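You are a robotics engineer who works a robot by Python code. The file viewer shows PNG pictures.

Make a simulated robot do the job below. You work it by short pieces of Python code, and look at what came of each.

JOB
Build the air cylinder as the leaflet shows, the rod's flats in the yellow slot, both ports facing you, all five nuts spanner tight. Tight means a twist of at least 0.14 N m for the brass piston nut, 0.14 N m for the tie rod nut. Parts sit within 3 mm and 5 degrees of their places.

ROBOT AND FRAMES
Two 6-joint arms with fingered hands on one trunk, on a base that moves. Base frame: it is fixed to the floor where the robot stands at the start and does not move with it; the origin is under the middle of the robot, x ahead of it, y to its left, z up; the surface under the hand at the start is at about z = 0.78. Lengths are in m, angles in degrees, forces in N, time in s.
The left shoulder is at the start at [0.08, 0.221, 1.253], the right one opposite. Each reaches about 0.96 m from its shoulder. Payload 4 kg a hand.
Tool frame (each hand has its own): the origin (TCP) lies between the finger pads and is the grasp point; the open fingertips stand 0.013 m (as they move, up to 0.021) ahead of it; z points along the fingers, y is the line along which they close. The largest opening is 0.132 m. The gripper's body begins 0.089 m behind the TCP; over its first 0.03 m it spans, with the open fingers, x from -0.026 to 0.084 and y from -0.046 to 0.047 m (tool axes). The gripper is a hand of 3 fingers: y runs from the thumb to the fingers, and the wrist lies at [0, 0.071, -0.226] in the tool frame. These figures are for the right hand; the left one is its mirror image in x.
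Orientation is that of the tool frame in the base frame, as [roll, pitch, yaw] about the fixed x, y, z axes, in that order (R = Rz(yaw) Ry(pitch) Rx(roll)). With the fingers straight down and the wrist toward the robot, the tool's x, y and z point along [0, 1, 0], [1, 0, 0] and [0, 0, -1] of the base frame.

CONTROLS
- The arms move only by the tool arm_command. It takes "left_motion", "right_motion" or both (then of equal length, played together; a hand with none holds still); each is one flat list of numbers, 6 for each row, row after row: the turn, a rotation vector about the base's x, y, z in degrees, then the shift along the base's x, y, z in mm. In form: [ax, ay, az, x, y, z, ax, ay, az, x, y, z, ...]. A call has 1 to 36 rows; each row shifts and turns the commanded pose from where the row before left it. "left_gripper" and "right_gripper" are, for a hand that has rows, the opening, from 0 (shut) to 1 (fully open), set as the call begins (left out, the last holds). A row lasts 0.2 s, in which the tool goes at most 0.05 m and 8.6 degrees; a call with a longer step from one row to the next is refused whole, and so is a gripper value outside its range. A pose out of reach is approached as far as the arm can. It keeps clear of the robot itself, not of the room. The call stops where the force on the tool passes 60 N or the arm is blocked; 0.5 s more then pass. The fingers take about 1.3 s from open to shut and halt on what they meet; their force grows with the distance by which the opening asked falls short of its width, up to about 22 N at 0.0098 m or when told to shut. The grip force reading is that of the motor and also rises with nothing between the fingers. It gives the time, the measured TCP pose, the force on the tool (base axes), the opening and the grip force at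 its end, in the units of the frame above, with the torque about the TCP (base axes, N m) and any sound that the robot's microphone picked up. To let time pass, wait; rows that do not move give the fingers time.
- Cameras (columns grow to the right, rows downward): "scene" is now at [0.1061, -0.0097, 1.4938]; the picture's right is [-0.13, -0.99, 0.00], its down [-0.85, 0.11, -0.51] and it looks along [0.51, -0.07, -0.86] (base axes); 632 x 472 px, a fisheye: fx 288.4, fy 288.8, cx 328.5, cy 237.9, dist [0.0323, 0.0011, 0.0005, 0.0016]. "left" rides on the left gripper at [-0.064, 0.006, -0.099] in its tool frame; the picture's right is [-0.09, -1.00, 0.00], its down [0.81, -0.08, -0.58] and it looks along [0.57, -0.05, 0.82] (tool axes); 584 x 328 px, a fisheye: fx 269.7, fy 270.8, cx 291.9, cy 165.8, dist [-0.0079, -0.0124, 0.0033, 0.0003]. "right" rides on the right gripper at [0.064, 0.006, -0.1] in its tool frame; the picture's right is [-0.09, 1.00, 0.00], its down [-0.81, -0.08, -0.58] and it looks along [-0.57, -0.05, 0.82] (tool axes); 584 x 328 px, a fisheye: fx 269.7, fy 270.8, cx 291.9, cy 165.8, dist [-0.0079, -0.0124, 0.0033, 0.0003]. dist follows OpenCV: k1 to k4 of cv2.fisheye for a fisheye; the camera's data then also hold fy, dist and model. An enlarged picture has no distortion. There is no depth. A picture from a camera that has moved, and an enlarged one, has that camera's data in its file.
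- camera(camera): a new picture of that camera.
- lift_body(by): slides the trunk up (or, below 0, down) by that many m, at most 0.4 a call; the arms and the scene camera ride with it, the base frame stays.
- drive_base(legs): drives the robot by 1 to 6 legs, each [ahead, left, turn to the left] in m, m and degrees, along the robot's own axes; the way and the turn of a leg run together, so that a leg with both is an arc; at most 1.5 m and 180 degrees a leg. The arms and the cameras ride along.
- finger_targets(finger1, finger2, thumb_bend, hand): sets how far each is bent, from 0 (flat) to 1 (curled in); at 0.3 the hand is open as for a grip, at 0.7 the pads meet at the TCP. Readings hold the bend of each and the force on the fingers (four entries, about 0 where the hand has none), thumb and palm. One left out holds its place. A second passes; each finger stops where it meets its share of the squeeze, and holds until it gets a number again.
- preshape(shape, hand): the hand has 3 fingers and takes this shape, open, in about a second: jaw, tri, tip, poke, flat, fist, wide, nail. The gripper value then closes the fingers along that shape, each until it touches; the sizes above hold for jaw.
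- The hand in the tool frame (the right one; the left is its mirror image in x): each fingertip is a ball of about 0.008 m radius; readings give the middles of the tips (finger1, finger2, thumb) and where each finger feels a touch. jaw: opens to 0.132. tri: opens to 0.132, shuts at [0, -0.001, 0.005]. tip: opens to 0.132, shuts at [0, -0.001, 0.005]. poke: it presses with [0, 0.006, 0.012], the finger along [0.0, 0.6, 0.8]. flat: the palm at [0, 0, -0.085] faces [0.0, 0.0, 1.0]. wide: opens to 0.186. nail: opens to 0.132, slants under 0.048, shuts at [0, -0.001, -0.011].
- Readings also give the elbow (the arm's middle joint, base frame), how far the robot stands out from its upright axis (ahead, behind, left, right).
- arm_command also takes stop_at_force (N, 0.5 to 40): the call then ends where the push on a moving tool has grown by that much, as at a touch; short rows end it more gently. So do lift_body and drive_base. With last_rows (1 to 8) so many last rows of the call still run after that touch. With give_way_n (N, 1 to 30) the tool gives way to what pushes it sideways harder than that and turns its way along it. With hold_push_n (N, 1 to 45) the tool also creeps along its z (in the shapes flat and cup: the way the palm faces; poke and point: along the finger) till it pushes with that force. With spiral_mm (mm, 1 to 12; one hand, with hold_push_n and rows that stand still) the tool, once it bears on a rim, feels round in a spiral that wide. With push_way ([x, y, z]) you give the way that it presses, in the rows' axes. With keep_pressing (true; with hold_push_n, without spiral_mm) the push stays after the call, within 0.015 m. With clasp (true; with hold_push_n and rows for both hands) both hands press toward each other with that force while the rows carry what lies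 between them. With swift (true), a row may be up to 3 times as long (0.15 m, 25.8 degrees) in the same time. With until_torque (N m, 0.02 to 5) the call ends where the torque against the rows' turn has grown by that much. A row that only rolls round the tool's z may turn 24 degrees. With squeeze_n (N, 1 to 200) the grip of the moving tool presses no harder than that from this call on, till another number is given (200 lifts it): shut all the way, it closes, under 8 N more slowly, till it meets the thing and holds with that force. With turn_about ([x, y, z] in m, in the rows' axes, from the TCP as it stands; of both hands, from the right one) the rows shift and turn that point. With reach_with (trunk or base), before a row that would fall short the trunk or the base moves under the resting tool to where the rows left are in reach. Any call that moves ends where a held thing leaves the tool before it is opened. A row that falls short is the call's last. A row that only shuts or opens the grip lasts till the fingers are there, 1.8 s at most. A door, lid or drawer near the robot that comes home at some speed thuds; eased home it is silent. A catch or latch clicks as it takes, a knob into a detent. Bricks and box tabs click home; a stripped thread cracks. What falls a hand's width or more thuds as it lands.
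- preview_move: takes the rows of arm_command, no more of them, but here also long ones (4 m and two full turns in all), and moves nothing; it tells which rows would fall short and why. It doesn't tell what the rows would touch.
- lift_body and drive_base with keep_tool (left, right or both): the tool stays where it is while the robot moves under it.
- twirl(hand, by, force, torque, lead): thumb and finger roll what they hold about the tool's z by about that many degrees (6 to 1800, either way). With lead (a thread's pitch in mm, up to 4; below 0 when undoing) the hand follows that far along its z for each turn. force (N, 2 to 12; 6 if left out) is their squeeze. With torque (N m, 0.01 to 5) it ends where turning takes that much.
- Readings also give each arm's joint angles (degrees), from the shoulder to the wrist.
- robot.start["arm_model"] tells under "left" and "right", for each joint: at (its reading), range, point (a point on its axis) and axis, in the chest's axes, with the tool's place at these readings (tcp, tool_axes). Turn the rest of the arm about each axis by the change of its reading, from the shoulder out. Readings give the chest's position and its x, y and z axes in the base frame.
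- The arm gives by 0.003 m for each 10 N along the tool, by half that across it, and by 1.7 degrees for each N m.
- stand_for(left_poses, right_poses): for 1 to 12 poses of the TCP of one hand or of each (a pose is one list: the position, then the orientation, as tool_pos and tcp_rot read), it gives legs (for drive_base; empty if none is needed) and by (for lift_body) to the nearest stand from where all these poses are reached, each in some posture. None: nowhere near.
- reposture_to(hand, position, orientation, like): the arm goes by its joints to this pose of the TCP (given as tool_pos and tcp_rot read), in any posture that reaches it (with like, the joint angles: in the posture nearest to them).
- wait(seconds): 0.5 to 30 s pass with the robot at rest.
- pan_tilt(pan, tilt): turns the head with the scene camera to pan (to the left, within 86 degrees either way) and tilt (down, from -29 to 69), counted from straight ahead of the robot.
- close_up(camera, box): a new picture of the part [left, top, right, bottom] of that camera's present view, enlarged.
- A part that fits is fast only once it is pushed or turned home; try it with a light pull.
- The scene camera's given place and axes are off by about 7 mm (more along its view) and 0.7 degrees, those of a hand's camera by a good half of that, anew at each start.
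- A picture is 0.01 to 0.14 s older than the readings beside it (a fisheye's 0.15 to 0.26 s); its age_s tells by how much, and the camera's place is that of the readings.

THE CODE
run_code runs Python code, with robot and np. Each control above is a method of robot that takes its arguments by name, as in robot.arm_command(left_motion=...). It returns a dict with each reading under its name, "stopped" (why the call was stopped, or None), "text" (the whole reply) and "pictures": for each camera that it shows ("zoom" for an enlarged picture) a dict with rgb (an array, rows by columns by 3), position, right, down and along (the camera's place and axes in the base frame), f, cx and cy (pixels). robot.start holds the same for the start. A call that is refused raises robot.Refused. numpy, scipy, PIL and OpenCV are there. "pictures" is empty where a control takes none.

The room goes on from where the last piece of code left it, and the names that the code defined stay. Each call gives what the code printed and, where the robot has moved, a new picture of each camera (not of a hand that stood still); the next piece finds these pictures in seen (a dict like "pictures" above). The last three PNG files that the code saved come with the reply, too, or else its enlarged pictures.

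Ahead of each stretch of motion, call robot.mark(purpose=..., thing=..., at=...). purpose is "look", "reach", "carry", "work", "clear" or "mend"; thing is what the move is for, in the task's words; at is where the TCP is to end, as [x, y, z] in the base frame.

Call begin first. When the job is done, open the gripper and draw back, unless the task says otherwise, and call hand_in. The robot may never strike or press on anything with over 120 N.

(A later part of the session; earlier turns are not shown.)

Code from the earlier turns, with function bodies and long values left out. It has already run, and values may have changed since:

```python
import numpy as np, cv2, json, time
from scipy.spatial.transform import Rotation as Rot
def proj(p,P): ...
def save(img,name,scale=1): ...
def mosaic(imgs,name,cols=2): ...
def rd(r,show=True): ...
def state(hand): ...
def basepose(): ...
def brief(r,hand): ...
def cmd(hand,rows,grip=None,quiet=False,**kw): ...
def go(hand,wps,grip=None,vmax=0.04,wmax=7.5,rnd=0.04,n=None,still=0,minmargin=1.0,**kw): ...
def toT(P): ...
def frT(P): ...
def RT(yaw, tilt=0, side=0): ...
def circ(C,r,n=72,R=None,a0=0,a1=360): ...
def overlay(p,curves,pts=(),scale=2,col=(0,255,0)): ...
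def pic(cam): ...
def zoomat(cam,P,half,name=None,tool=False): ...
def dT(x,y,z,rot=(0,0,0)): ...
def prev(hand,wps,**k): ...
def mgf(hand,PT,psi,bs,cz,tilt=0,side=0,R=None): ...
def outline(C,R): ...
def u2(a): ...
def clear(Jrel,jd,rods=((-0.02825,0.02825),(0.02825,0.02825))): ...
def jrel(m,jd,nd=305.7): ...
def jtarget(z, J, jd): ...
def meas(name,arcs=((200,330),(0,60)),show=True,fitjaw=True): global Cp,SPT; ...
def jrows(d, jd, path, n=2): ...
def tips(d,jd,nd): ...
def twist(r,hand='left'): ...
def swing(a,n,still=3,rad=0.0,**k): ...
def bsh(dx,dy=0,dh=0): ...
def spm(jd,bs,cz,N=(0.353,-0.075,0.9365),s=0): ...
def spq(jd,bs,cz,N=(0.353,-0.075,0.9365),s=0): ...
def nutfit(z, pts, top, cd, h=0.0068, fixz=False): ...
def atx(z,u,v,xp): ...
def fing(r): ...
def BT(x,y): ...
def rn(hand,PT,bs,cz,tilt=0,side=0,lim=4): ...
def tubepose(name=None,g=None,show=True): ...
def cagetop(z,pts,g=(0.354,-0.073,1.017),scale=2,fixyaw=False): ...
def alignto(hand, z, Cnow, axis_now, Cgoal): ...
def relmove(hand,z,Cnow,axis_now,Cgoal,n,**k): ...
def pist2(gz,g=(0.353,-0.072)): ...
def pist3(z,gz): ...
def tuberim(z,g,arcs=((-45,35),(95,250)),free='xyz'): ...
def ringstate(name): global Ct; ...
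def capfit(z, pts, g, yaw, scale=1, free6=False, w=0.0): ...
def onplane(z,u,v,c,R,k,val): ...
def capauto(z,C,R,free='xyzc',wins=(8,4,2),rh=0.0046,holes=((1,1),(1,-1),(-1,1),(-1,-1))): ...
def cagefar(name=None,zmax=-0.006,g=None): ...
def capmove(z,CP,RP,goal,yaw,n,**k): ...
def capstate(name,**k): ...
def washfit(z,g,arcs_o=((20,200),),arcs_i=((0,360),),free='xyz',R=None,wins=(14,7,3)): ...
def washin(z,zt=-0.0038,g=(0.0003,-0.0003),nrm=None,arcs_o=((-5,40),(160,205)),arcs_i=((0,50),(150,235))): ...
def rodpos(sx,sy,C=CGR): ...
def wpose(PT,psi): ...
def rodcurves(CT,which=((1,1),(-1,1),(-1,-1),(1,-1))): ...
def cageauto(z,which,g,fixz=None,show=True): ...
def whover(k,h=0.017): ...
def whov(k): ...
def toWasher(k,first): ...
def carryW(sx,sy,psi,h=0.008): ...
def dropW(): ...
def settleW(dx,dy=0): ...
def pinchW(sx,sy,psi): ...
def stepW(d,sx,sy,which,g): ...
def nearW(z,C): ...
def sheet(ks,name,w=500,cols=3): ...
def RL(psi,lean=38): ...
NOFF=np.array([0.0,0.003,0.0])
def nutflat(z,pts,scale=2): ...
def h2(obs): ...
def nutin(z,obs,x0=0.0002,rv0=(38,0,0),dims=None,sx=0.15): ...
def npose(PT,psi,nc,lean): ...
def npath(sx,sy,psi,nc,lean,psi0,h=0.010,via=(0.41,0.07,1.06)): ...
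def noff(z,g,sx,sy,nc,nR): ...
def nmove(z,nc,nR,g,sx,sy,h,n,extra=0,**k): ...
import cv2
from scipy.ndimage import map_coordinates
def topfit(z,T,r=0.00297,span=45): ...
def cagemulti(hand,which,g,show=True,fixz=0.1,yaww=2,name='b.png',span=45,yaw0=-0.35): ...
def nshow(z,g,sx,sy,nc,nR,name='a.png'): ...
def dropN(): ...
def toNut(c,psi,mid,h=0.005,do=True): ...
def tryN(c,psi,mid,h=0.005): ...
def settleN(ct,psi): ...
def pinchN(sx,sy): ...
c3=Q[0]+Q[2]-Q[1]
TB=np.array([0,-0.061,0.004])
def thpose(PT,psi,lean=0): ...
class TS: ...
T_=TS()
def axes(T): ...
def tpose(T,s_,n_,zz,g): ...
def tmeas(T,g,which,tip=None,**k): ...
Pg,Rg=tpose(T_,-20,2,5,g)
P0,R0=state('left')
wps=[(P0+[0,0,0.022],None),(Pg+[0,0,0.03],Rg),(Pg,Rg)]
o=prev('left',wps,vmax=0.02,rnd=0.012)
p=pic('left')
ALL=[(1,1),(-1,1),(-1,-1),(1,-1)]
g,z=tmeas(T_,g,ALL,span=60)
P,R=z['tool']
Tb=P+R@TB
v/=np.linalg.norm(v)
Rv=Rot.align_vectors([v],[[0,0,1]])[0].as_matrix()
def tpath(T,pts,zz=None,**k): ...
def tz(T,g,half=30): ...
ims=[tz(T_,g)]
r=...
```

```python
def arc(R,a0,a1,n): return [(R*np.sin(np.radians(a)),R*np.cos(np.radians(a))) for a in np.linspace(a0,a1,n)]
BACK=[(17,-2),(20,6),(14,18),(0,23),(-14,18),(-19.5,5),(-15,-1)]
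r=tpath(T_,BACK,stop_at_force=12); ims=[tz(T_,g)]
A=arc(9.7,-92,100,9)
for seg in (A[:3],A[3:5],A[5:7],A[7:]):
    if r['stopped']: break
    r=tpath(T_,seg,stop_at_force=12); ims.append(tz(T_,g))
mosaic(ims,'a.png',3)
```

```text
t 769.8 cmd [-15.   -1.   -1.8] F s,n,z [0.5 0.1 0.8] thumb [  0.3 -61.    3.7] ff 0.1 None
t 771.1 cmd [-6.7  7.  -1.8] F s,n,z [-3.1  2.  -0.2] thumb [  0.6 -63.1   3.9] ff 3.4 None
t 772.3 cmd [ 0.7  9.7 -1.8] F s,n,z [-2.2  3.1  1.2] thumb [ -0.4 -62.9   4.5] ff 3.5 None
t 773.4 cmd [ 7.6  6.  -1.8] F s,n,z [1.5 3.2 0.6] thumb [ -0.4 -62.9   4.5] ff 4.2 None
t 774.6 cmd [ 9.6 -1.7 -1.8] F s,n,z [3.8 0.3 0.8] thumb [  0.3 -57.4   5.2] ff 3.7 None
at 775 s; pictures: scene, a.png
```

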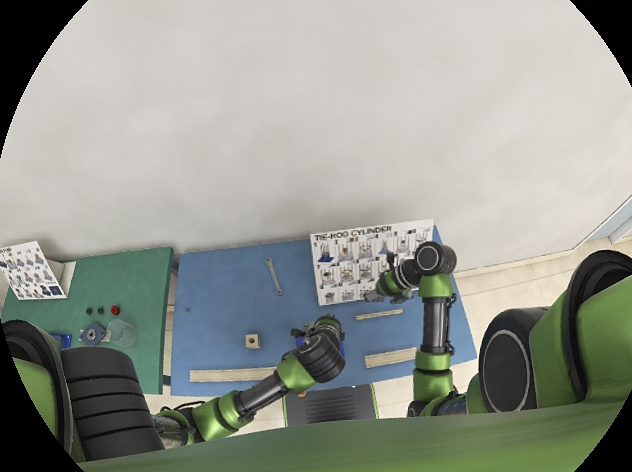

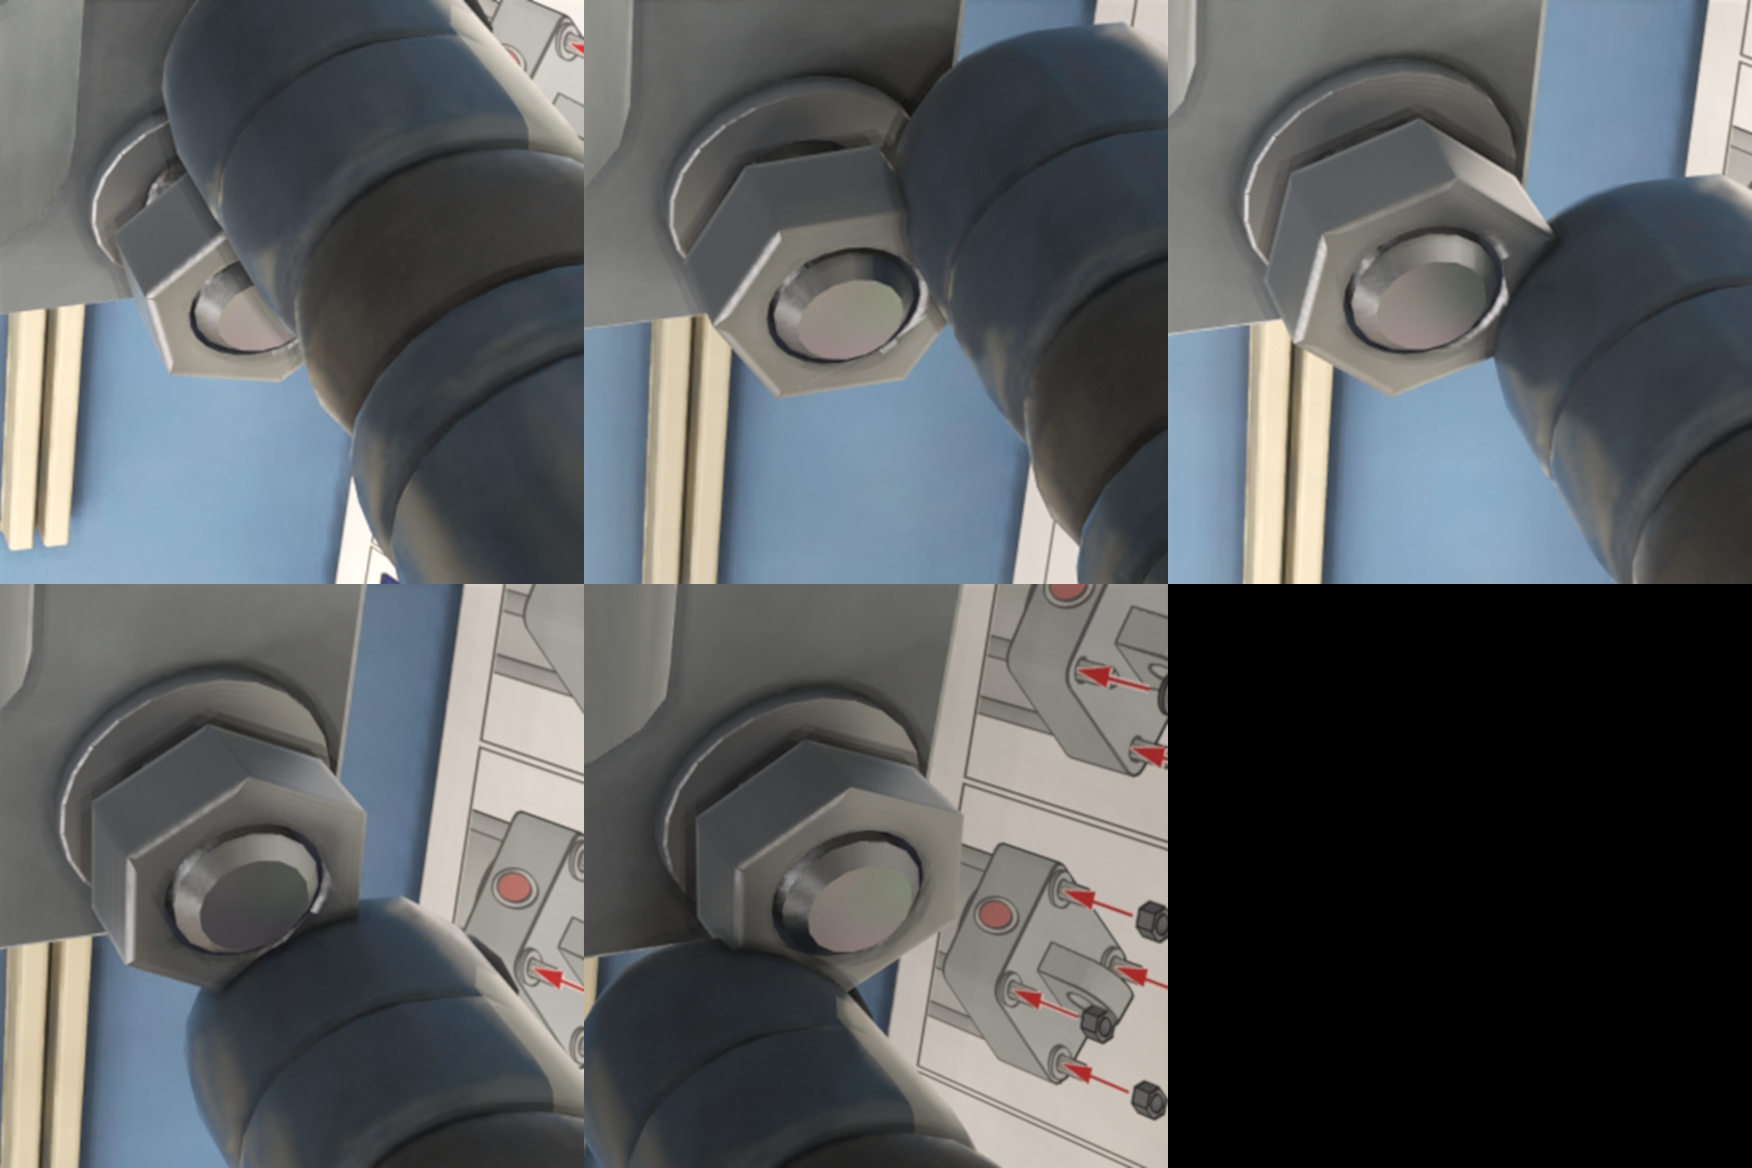

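```python
def nutstate(cam,g,sx,sy,half=26,name=None,span=60,prange=(-1,6),show=True):
    T=frT(rodpos(sx,sy,g)); z=zoomat(cam,T-[0,0,0.003],half); C,rr,i=topfit(z,T,span=span)
    im=cv2.GaussianBlur(z['rgb'].astype(np.float32),(0,0),1.0); o=np.array(z['position'])
    def curves(cd,p,dx=0,dy=0):
        top=C-[dx/1000,dy/1000,p/1000]; V=lambda k,zz:top+frT(0.00752*u2(cd+60*k))-[0,0,zz]; cv=[]
        for k in range(6):
            cv.append(np.linspace(V(k,0),V(k+1,0),12)[1:-1])
            if frT(u2(cd+60*k+30))@(o-V(k,0))>0: cv.append(np.linspace(V(k,0.0066),V(k+1,0.0066),12)[1:-1])
        return cv
    def score(cd,p,dx=0,dy=0):
        cv=curves(cd,p,dx,dy); uv=proj(z,np.vstack(cv)).reshape(len(cv),10,2); t=uv[:,-1]-uv[:,0]; nr=np.c_[t[:,1],-t[:,0]]/np.linalg.norm(t,axis=1)[:,None]
        def sm(q): q=q.reshape(-1,2); return np.stack([map_coordinates(im[...,k],[q[:,1],q[:,0]],order=1,mode='nearest') for k in range(3)],-1)
        return np.minimum(np.linalg.norm(sm(uv+nr[:,None]*1.8)-sm(uv-nr[:,None]*1.8),axis=1),25).mean()
    best=max((score(cd,p),cd,p) for cd in np.arange(0,60,2.0) for p in np.arange(*prange,0.25))
    from scipy.optimize import minimize
    s=minimize(lambda x:-score(*x)+2*(x[2]**2+x[3]**2),[best[1],best[2],0,0],method='Nelder-Mead',options=dict(initial_simplex=np.array([best[1],best[2],0,0])+np.vstack([np.zeros(4),np.diag([1.5,0.15,0.1,0.1])]),maxiter=150))
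    cd,p,dx,dy=s.x
    if show: print((sx,sy),'corner dir %.1f protrusion %.2f score %.1f'%(cd%60,p,-s.fun),'rod fit',i['inl'],'off',np.round([dx,dy],2))
    img=overlay(z,curves(*s.x)+[circ(C,rr,30)],scale=1)
    if name: save(img,name)
    return cd%60,p,img,C
o=[nutstate('left',g,sx,sy) for sx,sy in [(1,-1),(-1,-1),(-1,1)]]
mosaic([x[2] for x in o],'a.png',3)
```

```text
(1, -1) corner dir 35.8 protrusion 1.90 score 17.5 rod fit 85 off [-0.01 -0.12]
(-1, -1) corner dir 42.4 protrusion 0.79 score 22.0 rod fit 89 off [-0.16 -0.1 ]
(-1, 1) corner dir 32.8 protrusion 0.64 score 24.5 rod fit 85 off [-0.25  0.05]
at 775 s; pictures: a.png
```

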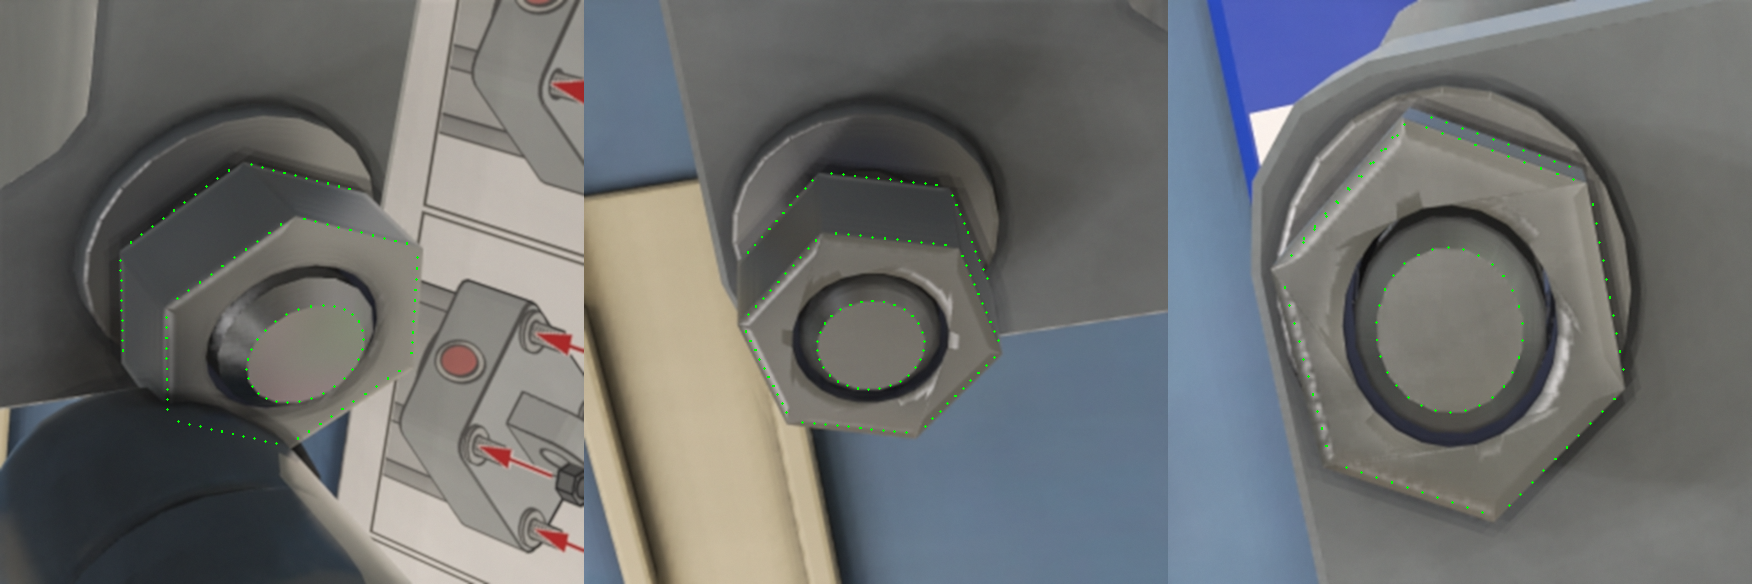

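```python
BACK=[(17,-1.5),(20,7),(13,19),(-2,23),(-15,17),(-19.5,5),(-15,-1.5)]
A=arc(9.5,-92,100,9)
def strokes(T,n,zz,g,**k):
    r=tpath(T,(BACK+A)*n,zz=zz,**k); return r
r=strokes(T_,2,-2.4,g)
cd,p,img,C=nutstate('left',g,1,-1,name='a.png')
```

```text
t 781.7 cmd [ 9.4 -1.6 -2.4] F s,n,z [6.2 2.3 1.5] thumb [  0.2 -60.3   5.1] ff 5.4 None
(1, -1) corner dir 36.1 protrusion 3.46 score 17.7 rod fit 84 off [ 0.05 -0.14]
at 782 s; pictures: scene, a.png
```

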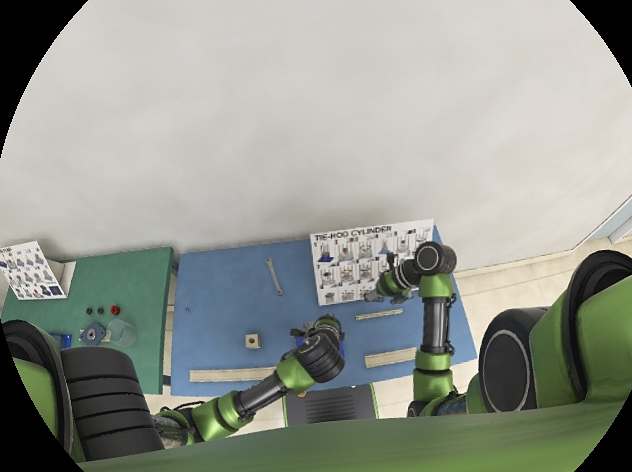

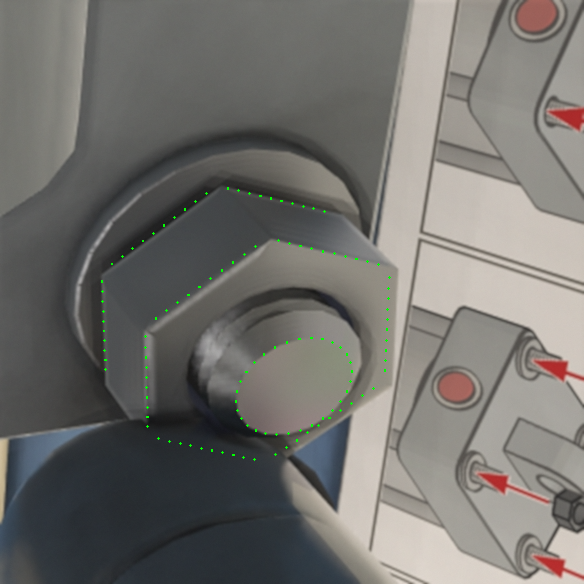

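```python
r=strokes(T_,2,-3.1,g)
cd,p,img,C=nutstate('left',g,1,-1,name='a.png')
```

```text
t 789.3 cmd [ 9.4 -1.6 -3.1] F s,n,z [4.1 1.1 2.1] thumb [  0.4 -59.1   5. ] ff 4.3 None
(1, -1) corner dir 34.5 protrusion 4.48 score 18.7 rod fit 80 off [ 0.08 -0.08]
at 790 s; pictures: scene, a.png
```

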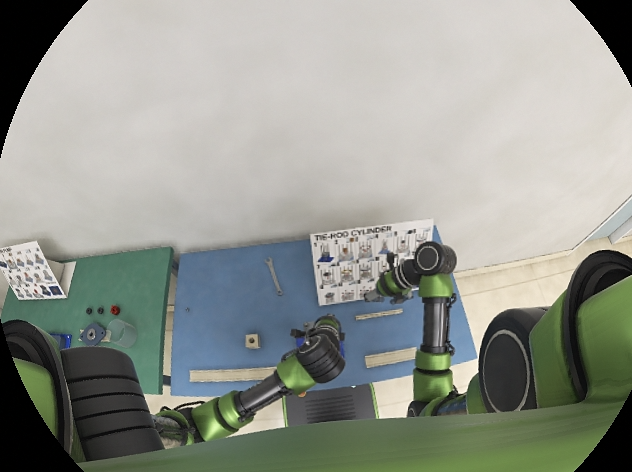

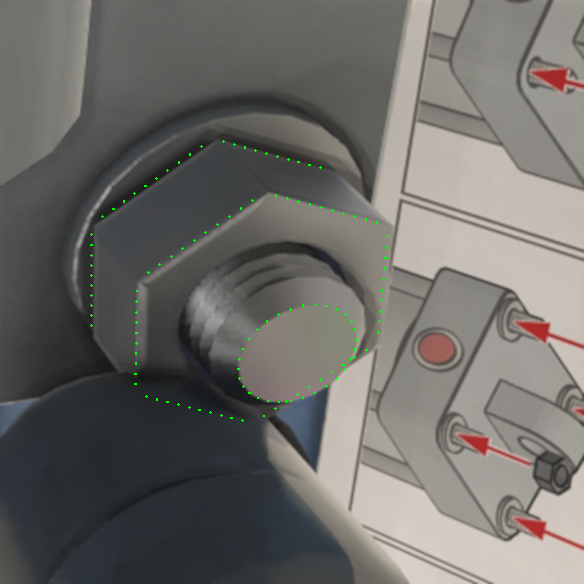

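```python
r=strokes(T_,1,-3.3,g)
cd,p,img,C=nutstate('left',g,1,-1,name='a.png')
```

```text
t 793.4 cmd [ 9.4 -1.6 -3.3] F s,n,z [4.  1.4 2.5] thumb [ -0.1 -59.    3.7] ff 4.7 None
(1, -1) corner dir 34.5 protrusion 5.10 score 18.8 rod fit 83 off [-0.03 -0.08]
at 794 s; pictures: scene, a.png
```

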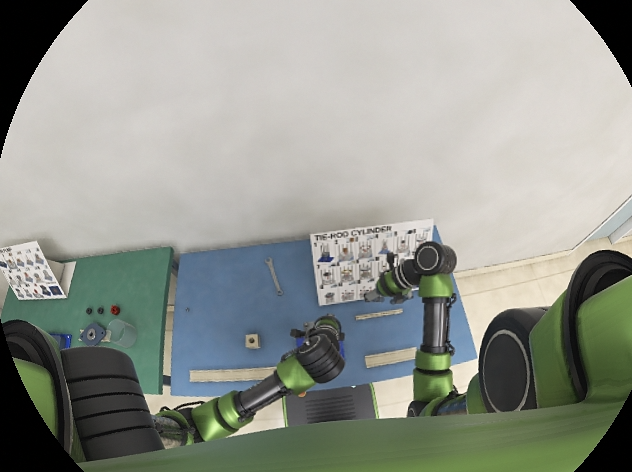

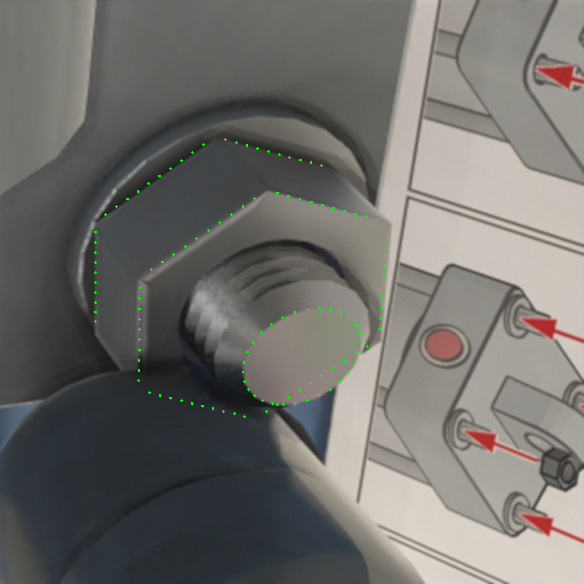

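```python
r=strokes(T_,1,-3.3,g)
cd,p,img,C=nutstate('left',g,1,-1,name='a.png',prange=(3,7))
```

```text
t 797.6 cmd [ 9.4 -1.6 -3.3] F s,n,z [4.1 1.8 3.1] thumb [ -0.1 -61.6   3.9] ff 4.9 None
(1, -1) corner dir 40.6 protrusion 5.21 score 17.0 rod fit 84 off [ 0.09 -0.17]
at 798 s; pictures: scene, a.png
```

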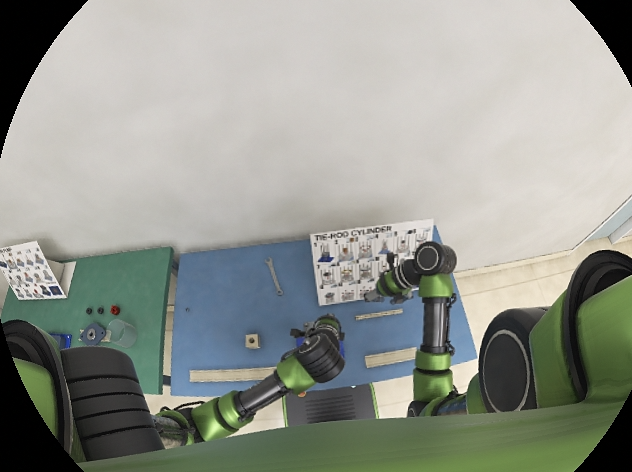

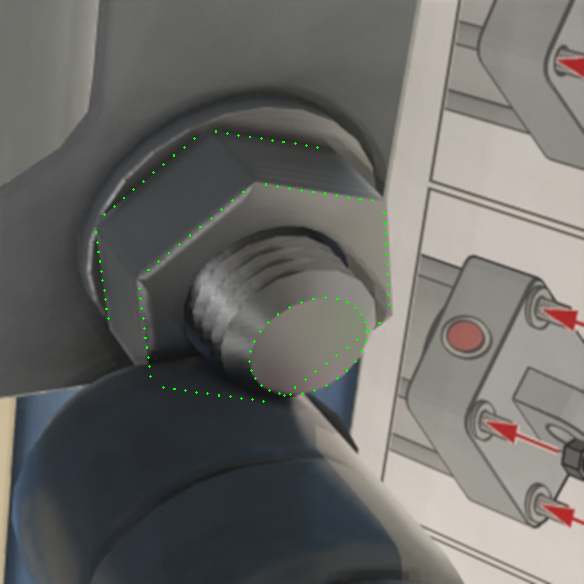

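```python
g,z=tmeas(T_,g,[(1,1),(-1,1),(-1,-1)],span=60,show=False)
T2=TS(); T2.hand='left'; T2.psi=243; T2.sx,T2.sy=-1,-1; T2.lean=0
bs,cz=basepose()
for psi in (240,245,250):
    T2.psi=psi
    for sn in ((-17,8),(20,0),(0,23),(0,9)):
        Pg,Rg=tpose(T2,*sn,-1.8,g); print(psi,sn,mgf('left',toT(Pg),psi,bs,cz),prev('left',[(Pg,Rg)])[2][:110])
```

```text
cage [ 0.3546 -0.0744  1.0195] yaw -0.27 res 0.54
thumb s,n,z [12.9  0.3 -2.4]
240 (-17, 8) (17, [-64, -30, 130, -23, -67, -143]) every row is in reach
240 (20, 0) (18, [-74, -27, 129, -28, -72, -134]) every row is in reach
240 (0, 23) (19, [-66, -27, 128, -24, -69, -142]) every row is in reach
240 (0, 9) (18, [-68, -28, 129, -25, -69, -140]) every row is in reach
245 (-17, 8) (17, [-67, -29, 130, -27, -71, -136]) every row is in reach
245 (20, 0) (19, [-76, -26, 128, -31, -76, -129]) every row is in reach
245 (0, 23) (19, [-68, -26, 128, -27, -72, -136]) every row is in reach
245 (0, 9) (18, [-70, -27, 129, -29, -73, -133]) every row is in reach
250 (-17, 8) (18, [-70, -28, 129, -30, -75, -129]) every row is in reach
250 (20, 0) (20, [-77, -24, 127, -33, -80, -124]) every row is in reach
250 (0, 23) (20, [-69, -24, 127, -30, -76, -130]) every row is in reach
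250 (0, 9) (19, [-72, -26, 128, -31, -77, -127]) every row is in reach
at 798 s; pictures: scene, b.png
```

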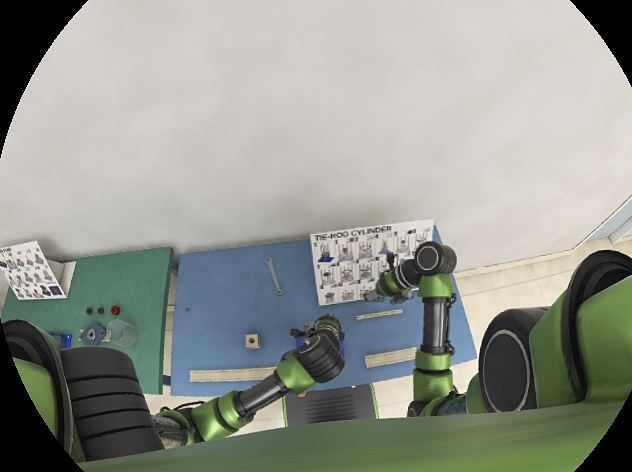

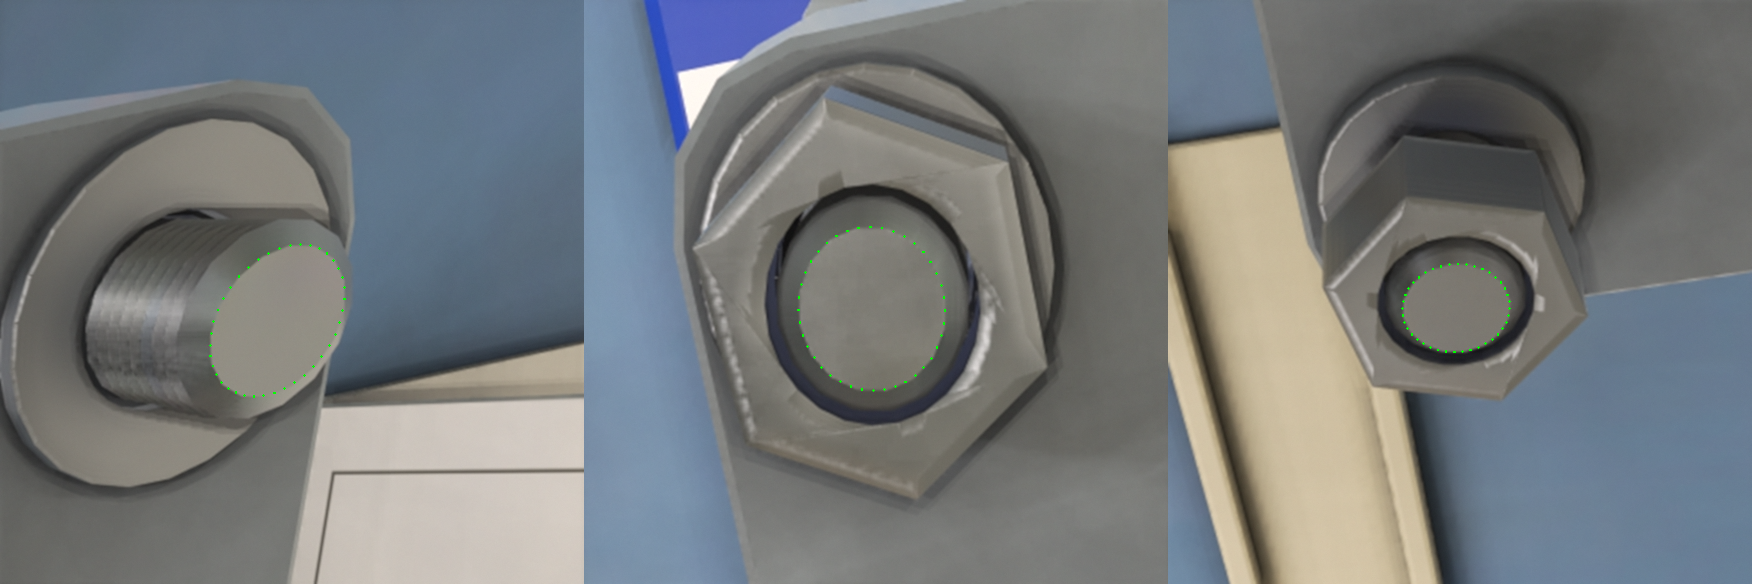

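```python
T2.psi=240; gg=np.array([0.3545,-0.0746,1.0180])
W1=tpose(T_,19,-3,-1.0,gg); W2=tpose(T2,-11,18,-1.3,gg)
robot.mark(purpose='reach',thing='tie rod nut',at=[float(x) for x in W2[0]])
Rm=RT(248); Wm=(frT(rodpos(1,-1,gg)+[-0.022,-0.013,-0.001])-Rm@TB,Rm)
r=go('left',[W1,Wm,W2],vmax=0.01,rnd=0.005,wmax=4)
g,z=tmeas(T2,gg,[(1,1),(-1,1),(1,-1),(-1,-1)],span=70)
P,R=z['tool']; Tb=P+R@TB
v=Tb-np.array(z['position']); v/=np.linalg.norm(v); Rv=Rot.align_vectors([v],[[0,0,1]])[0].as_matrix()
save(overlay(z,[circ(Tb,0.008,60,Rv)]+rodcurves(g,[(-1,-1)])),'a.png')
```

```text
t 800.1 stopped: None | left pos [0.2819, -0.108, 1.0191] rot [179.6, 0.4, -127.0] F [0.0, 0.3, -0.1] M [0.0, 0.0, -0.01] open 0.1043 grip 0.1 ff [0.0, 0.0, 0.1, 0.0, 0.1, 0.0] q [-65.1, -28.1, 0.0, 128.6, -23.7, -68.4, -142.2]
   > left joints allow a turn about the tool's z of: [20.0, -70.0]
   > stops so far: 1
(1, 1) [ 0.3841 -0.0475  1.018 ] 3.02 {'rms': 0.28, 'n': 85, 'inl': 81}
(-1, 1) [ 0.3266 -0.047   1.018 ] 3.01 {'rms': 0.35, 'n': 88, 'inl': 84}
(1, -1) [ 0.3835 -0.1047  1.018 ] 3.0 {'rms': 0.29, 'n': 86, 'inl': 81}
(-1, -1) [ 0.3262 -0.1042  1.018 ] 3.01 {'rms': 0.26, 'n': 88, 'inl': 86}
cage [ 0.3546 -0.0749  1.0195] yaw -0.47 res 0.86
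thumb s,n,z [-11.2  16.7  -3.8]
at 800 s; pictures: scene, left, a.png
```

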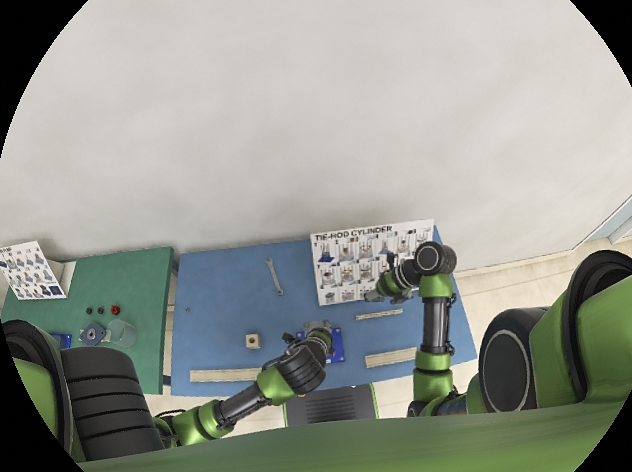

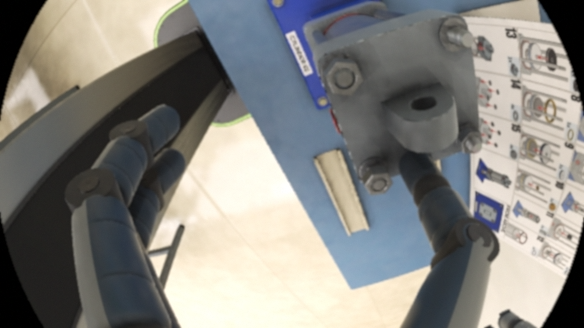

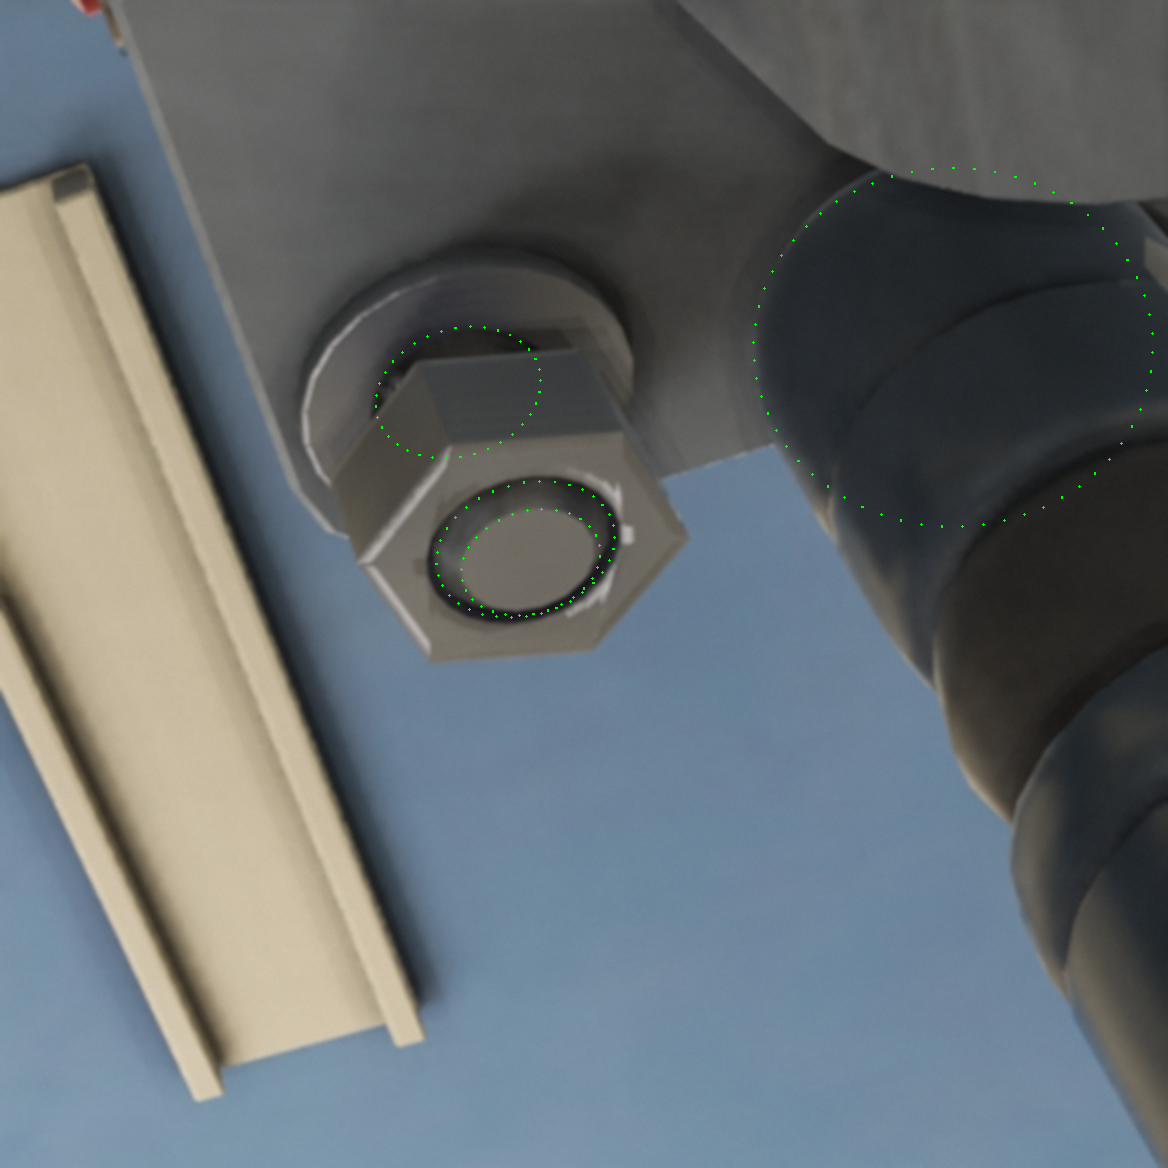

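```python
BACK2=[(17,-2),(20,7),(12,19),(-2,22),(-12,16),(-14.3,7.5)]
A2=arc(9.5,-66,105,8)
robot.mark(purpose='work',thing='run the tie rod nut down',at=[float(x) for x in state('left')[0]])
r=tpath(T2,BACK2[-1:]+A2+BACK2+A2,zz=-2.8)
cd,p,img,C=nutstate('left',g,-1,-1,name='a.png')
```

```text
t 805.4 cmd [ 9.2 -2.5 -2.8] F s,n,z [ 5.2  0.7 -0.3] thumb [  0.3 -55.5   5.5] ff 5.2 None
(-1, -1) corner dir 25.1 protrusion 2.17 score 19.6 rod fit 33 off [0.22 0.07]
at 805 s; pictures: scene, left, a.png
```

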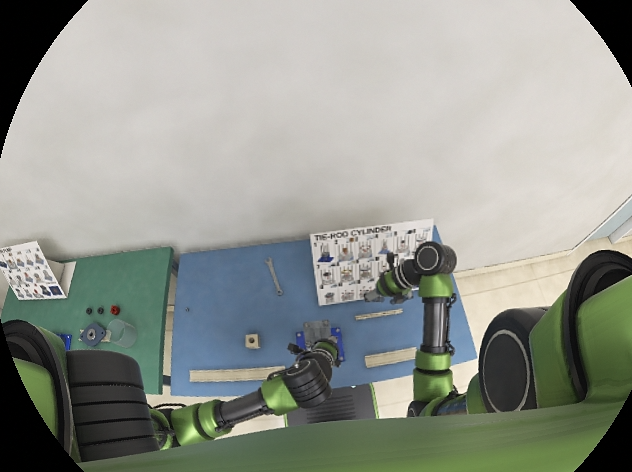

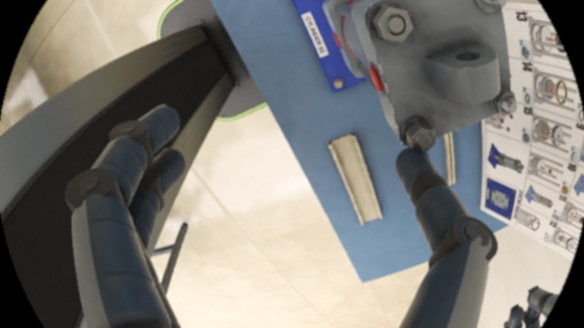

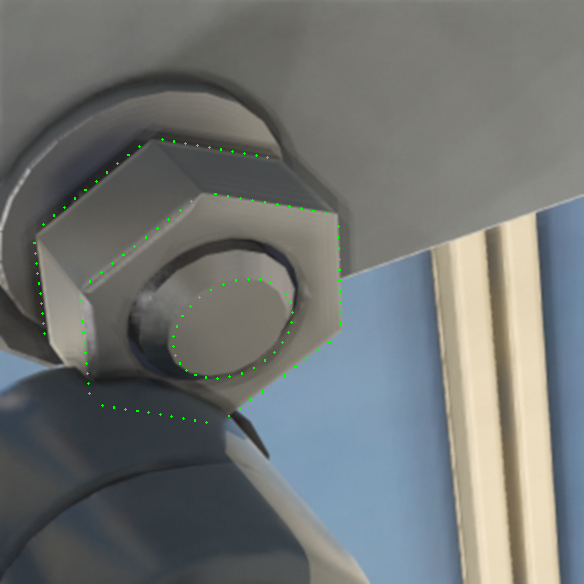

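```python
r=tpath(T2,(BACK2+A2)*2,zz=-3.0)
o1=nutstate('left',g,-1,-1,span=90)
r=tpath(T2,(BACK2+A2)*2,zz=-3.4)
o2=nutstate('left',g,-1,-1,span=90,prange=(2,7)); mosaic([o1[2],o2[2]],'a.png')
```

```text
t 811.6 cmd [ 9.2 -2.5 -3. ] F s,n,z [4.9 1.1 0.7] thumb [  0.3 -55.5   5.5] ff 5.2 None
(-1, -1) corner dir 24.7 protrusion 3.26 score 19.7 rod fit 83 off [-0.09  0.42]
t 817.9 cmd [ 9.2 -2.5 -3.4] F s,n,z [4.5 0.8 3. ] thumb [  0.4 -58.4   5.4] ff 5.5 None
(-1, -1) corner dir 22.2 protrusion 4.07 score 19.9 rod fit 69 off [-0.05  0.29]
at 818 s; pictures: scene, a.png
```

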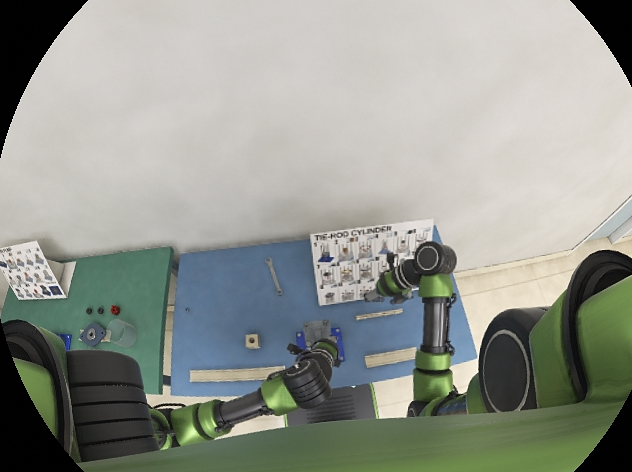

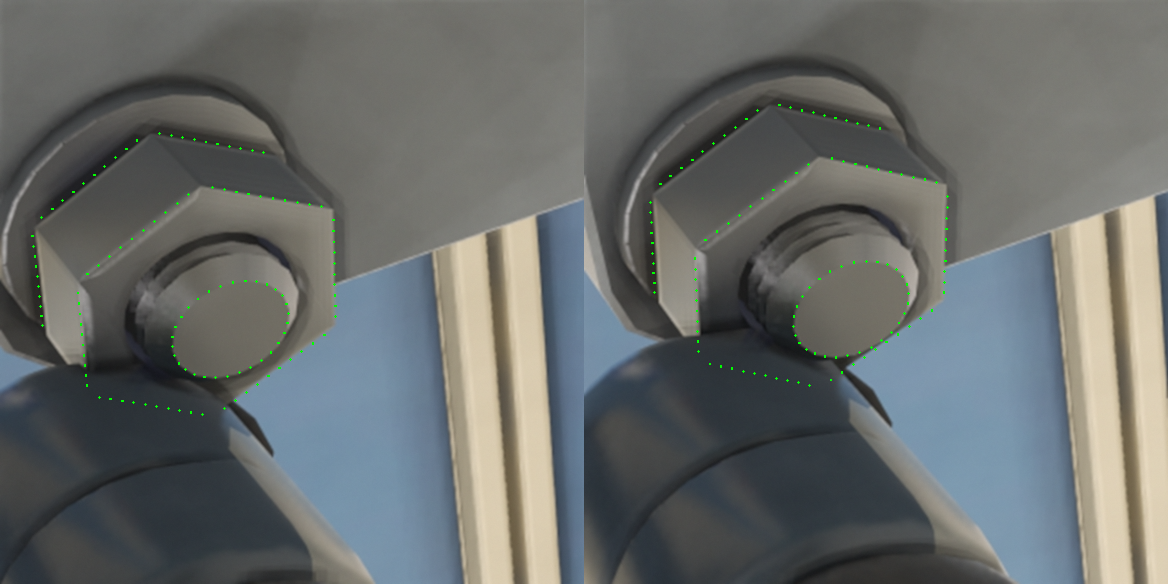

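```python
BACK2=[(17,-2),(20,7),(12,19),(-2,22),(-12.5,15.5),(-14.8,6)]
A2=arc(9.5,-73,105,8)
r=tpath(T2,(BACK2+A2)*2,zz=-3.5)
o2=nutstate('left',g,-1,-1,span=90,prange=(3,7),name='a.png')
```

```text
t 824.1 cmd [ 9.2 -2.5 -3.5] F s,n,z [3.  0.7 0.7] thumb [  0.3 -56.1   4.5] ff 3.0 None
(-1, -1) corner dir 17.1 protrusion 4.88 score 20.0 rod fit 82 off [-0.02  0.09]
at 824 s; pictures: scene, a.png
```

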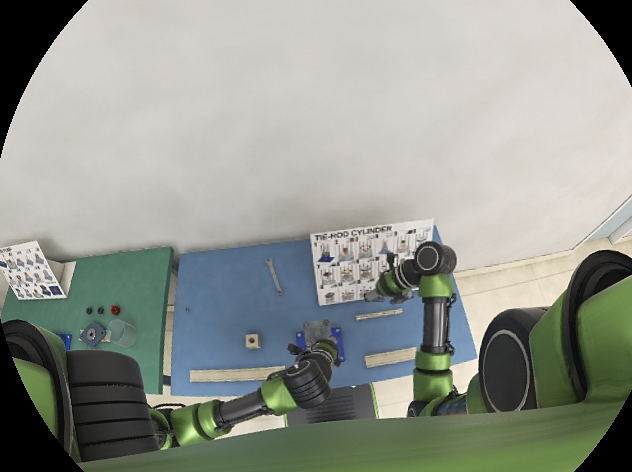

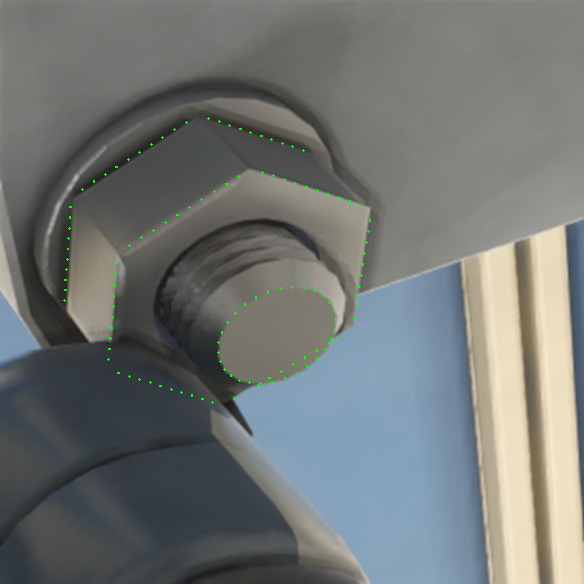

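```python
r=tpath(T2,(BACK2+A2),zz=-3.5)
o2=nutstate('left',g,-1,-1,span=90,prange=(3,7),name='a.png')
```

```text
t 827.7 cmd [ 9.2 -2.5 -3.5] F s,n,z [ 2.9 -0.4  0.9] thumb [  0.3 -56.1   4.5] ff 3.4 None
(-1, -1) corner dir 41.5 protrusion 5.79 score 18.7 rod fit 85 off [-0.04  0.04]
at 828 s; pictures: scene, a.png
```

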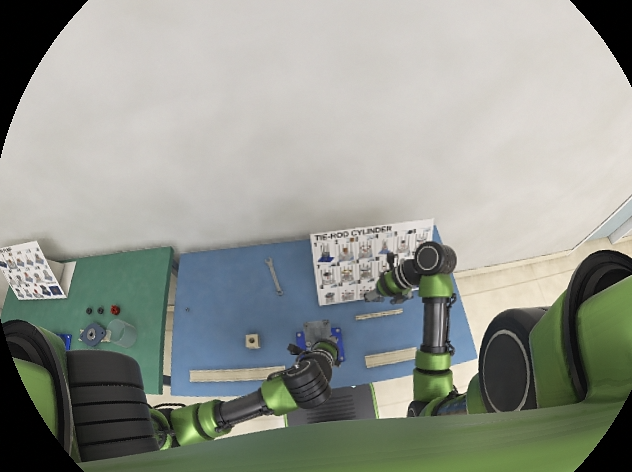

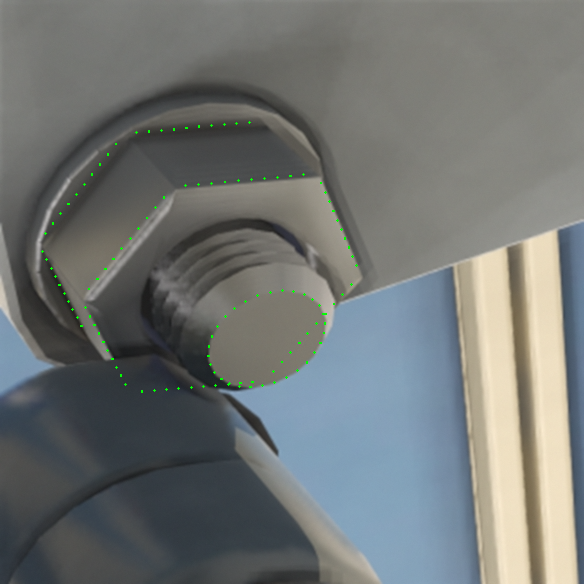

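```python
bs,cz=basepose(); print(cz)
for psi in (6.5,0,-40,-47,-50,-53.5,-60,-66,-100,-113.5):
    print(psi,[mgf('left',[0.545,0.4337,zz],psi,bs,cz) for zz in (0.777,0.80,0.85)])
```

```text
1.5686
6.5 [None, (26, [28, 27, 28, -51, -51, -80]), (50, [28, 18, 52, -43, -61, -94])]
0 [None, (30, [29, 25, 32, -50, -47, -87]), (53, [29, 17, 55, -42, -57, -100])]
-40 [(31, [34, 21, 33, -34, -19, -134]), (27, [34, 16, 46, -25, -25, -145]), (19, [34, 11, 63, -18, -36, -153])]
-47 [(17, [35, 21, 34, -19, -16, -155]), (11, [35, 16, 46, -13, -23, -161]), (6, [35, 11, 63, -9, -34, -166])]
-50 [(7, [35, 20, 34, -11, -15, -165]), (3, [35, 16, 46, -8, -23, -169]), (0, [35, 11, 63, -5, -34, -172])]
-53.5 [(-6, [36, 20, 34, -1, -15, -178]), (-7, [36, 16, 46, -1, -22, -179]), (-7, [36, 11, 63, -1, -34, -179])]
-60 [(14, [37, 21, 34, 17, -16, 158]), (8, [37, 16, 46, 12, -23, 164]), (4, [37, 11, 63, 8, -34, 168])]
-66 [(32, [38, 21, 34, 31, -18, 140]), (23, [38, 16, 46, 22, -25, 149]), (16, [38, 11, 63, 15, -36, 156])]
-100 [None, (35, [42, 22, 37, 48, -43, 96]), (55, [42, 15, 57, 40, -53, 108])]
-113.5 [None, (27, [43, 27, 29, 50, -50, 81]), (51, [43, 18, 53, 43, -61, 95])]
at 828 s; pictures: none, as the robot has not moved
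```

```python
P0,R0=state('left'); s_,n_=axes(T2)
R1=RT(6.5); Pg=c3-R1@(NOFF+[0,0,0.006]); Pg[2]=0.7935
wps=[(P0+frT(s_*0.009)+[0,0,0.004],None),(P0+frT(s_*0.009)+[0,0,0.045],None),(frT([0.42,0.07,1.06]),RT(-68)),(frT([0.51,0.33,0.93]),RT(-22)),(Pg+[0,0,0.07],R1)]
o=prev('left',wps,vmax=0.04,rnd=0.012); print(o)
print(mgf('left',toT(Pg)-[0,0,0.016],6.5,bs,cz-0.05))
if o[2].startswith('every') and o[0][0]>2 and o[0][1]<25:
    robot.mark(purpose='reach',thing='tie rod nut',at=[float(c3[0]),float(c3[1]),0.778])
    r=go('left',wps[:2],vmax=0.015,rnd=0.005)
    r=go('left',wps[2:],grip=0.15,vmax=0.04,rnd=0.04)
    r=rd(robot.lift_body(by=-0.05),False); brief(r,'left'); print(r['chest position'])
    z=zoomat('left',c3,25,'sn2'); save(z['rgb'],'a.png',2)
```

```text
((np.float64(10.7), np.float64(10.7), array([ 29.,  17.,   0.,  56., -42., -63., -96.])), 21, 'every row is in reach')
(41, [29, 21, 43, -45, -57, -89])
t 829.1 stopped: None | left pos [0.2471, -0.1204, 1.0627] rot [179.6, 0.1, -127.2] F [-1.0, -0.6, -0.4] M [0.02, -0.01, 0.0] open 0.1053 grip 0.1 ff [0.0, 0.0, 0.0, 0.0, 0.0, 0.1] q [-75.4, -26.3, 0.0, 135.1, -27.6, -80.0, -136.5]
   > left joints allow a turn about the tool's z of: [20.0, -50.0]
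   > stops so far: 1
t 833.8 stopped: None | left pos [0.5972, 0.3628, 0.8644] rot [179.8, 0.1, -0.6] F [-0.5, -0.1, 0.2] M [-0.01, 0.05, -0.05] open 0.0203 grip 0.0 ff [0.1, 0.0, 0.0, 0.1, 0.0, 0.1] q [28.8, 16.5, 0.0, 58.0, -41.3, -64.1, -96.9]
   > left joints allow a turn about the tool's z of: [50.0, -70.0]
   > stops so far: 1
t 835.0 stopped: None | left pos [0.5972, 0.3617, 0.8143] rot [179.9, 0.2, -0.6] F [-0.3, -0.5, 0.2] M [0.01, 0.01, 0.0] open 0.0203 grip 0.1 ff [0.0, 0.1, 0.1, 0.0, 0.0, 0.0] q [28.7, 16.4, 0.0, 58.1, -41.4, -64.1, -96.9]
   > stops so far: 1
[0.0595, -0.0844, 1.5195]
at 835 s; pictures: scene, right, left, a.png
```

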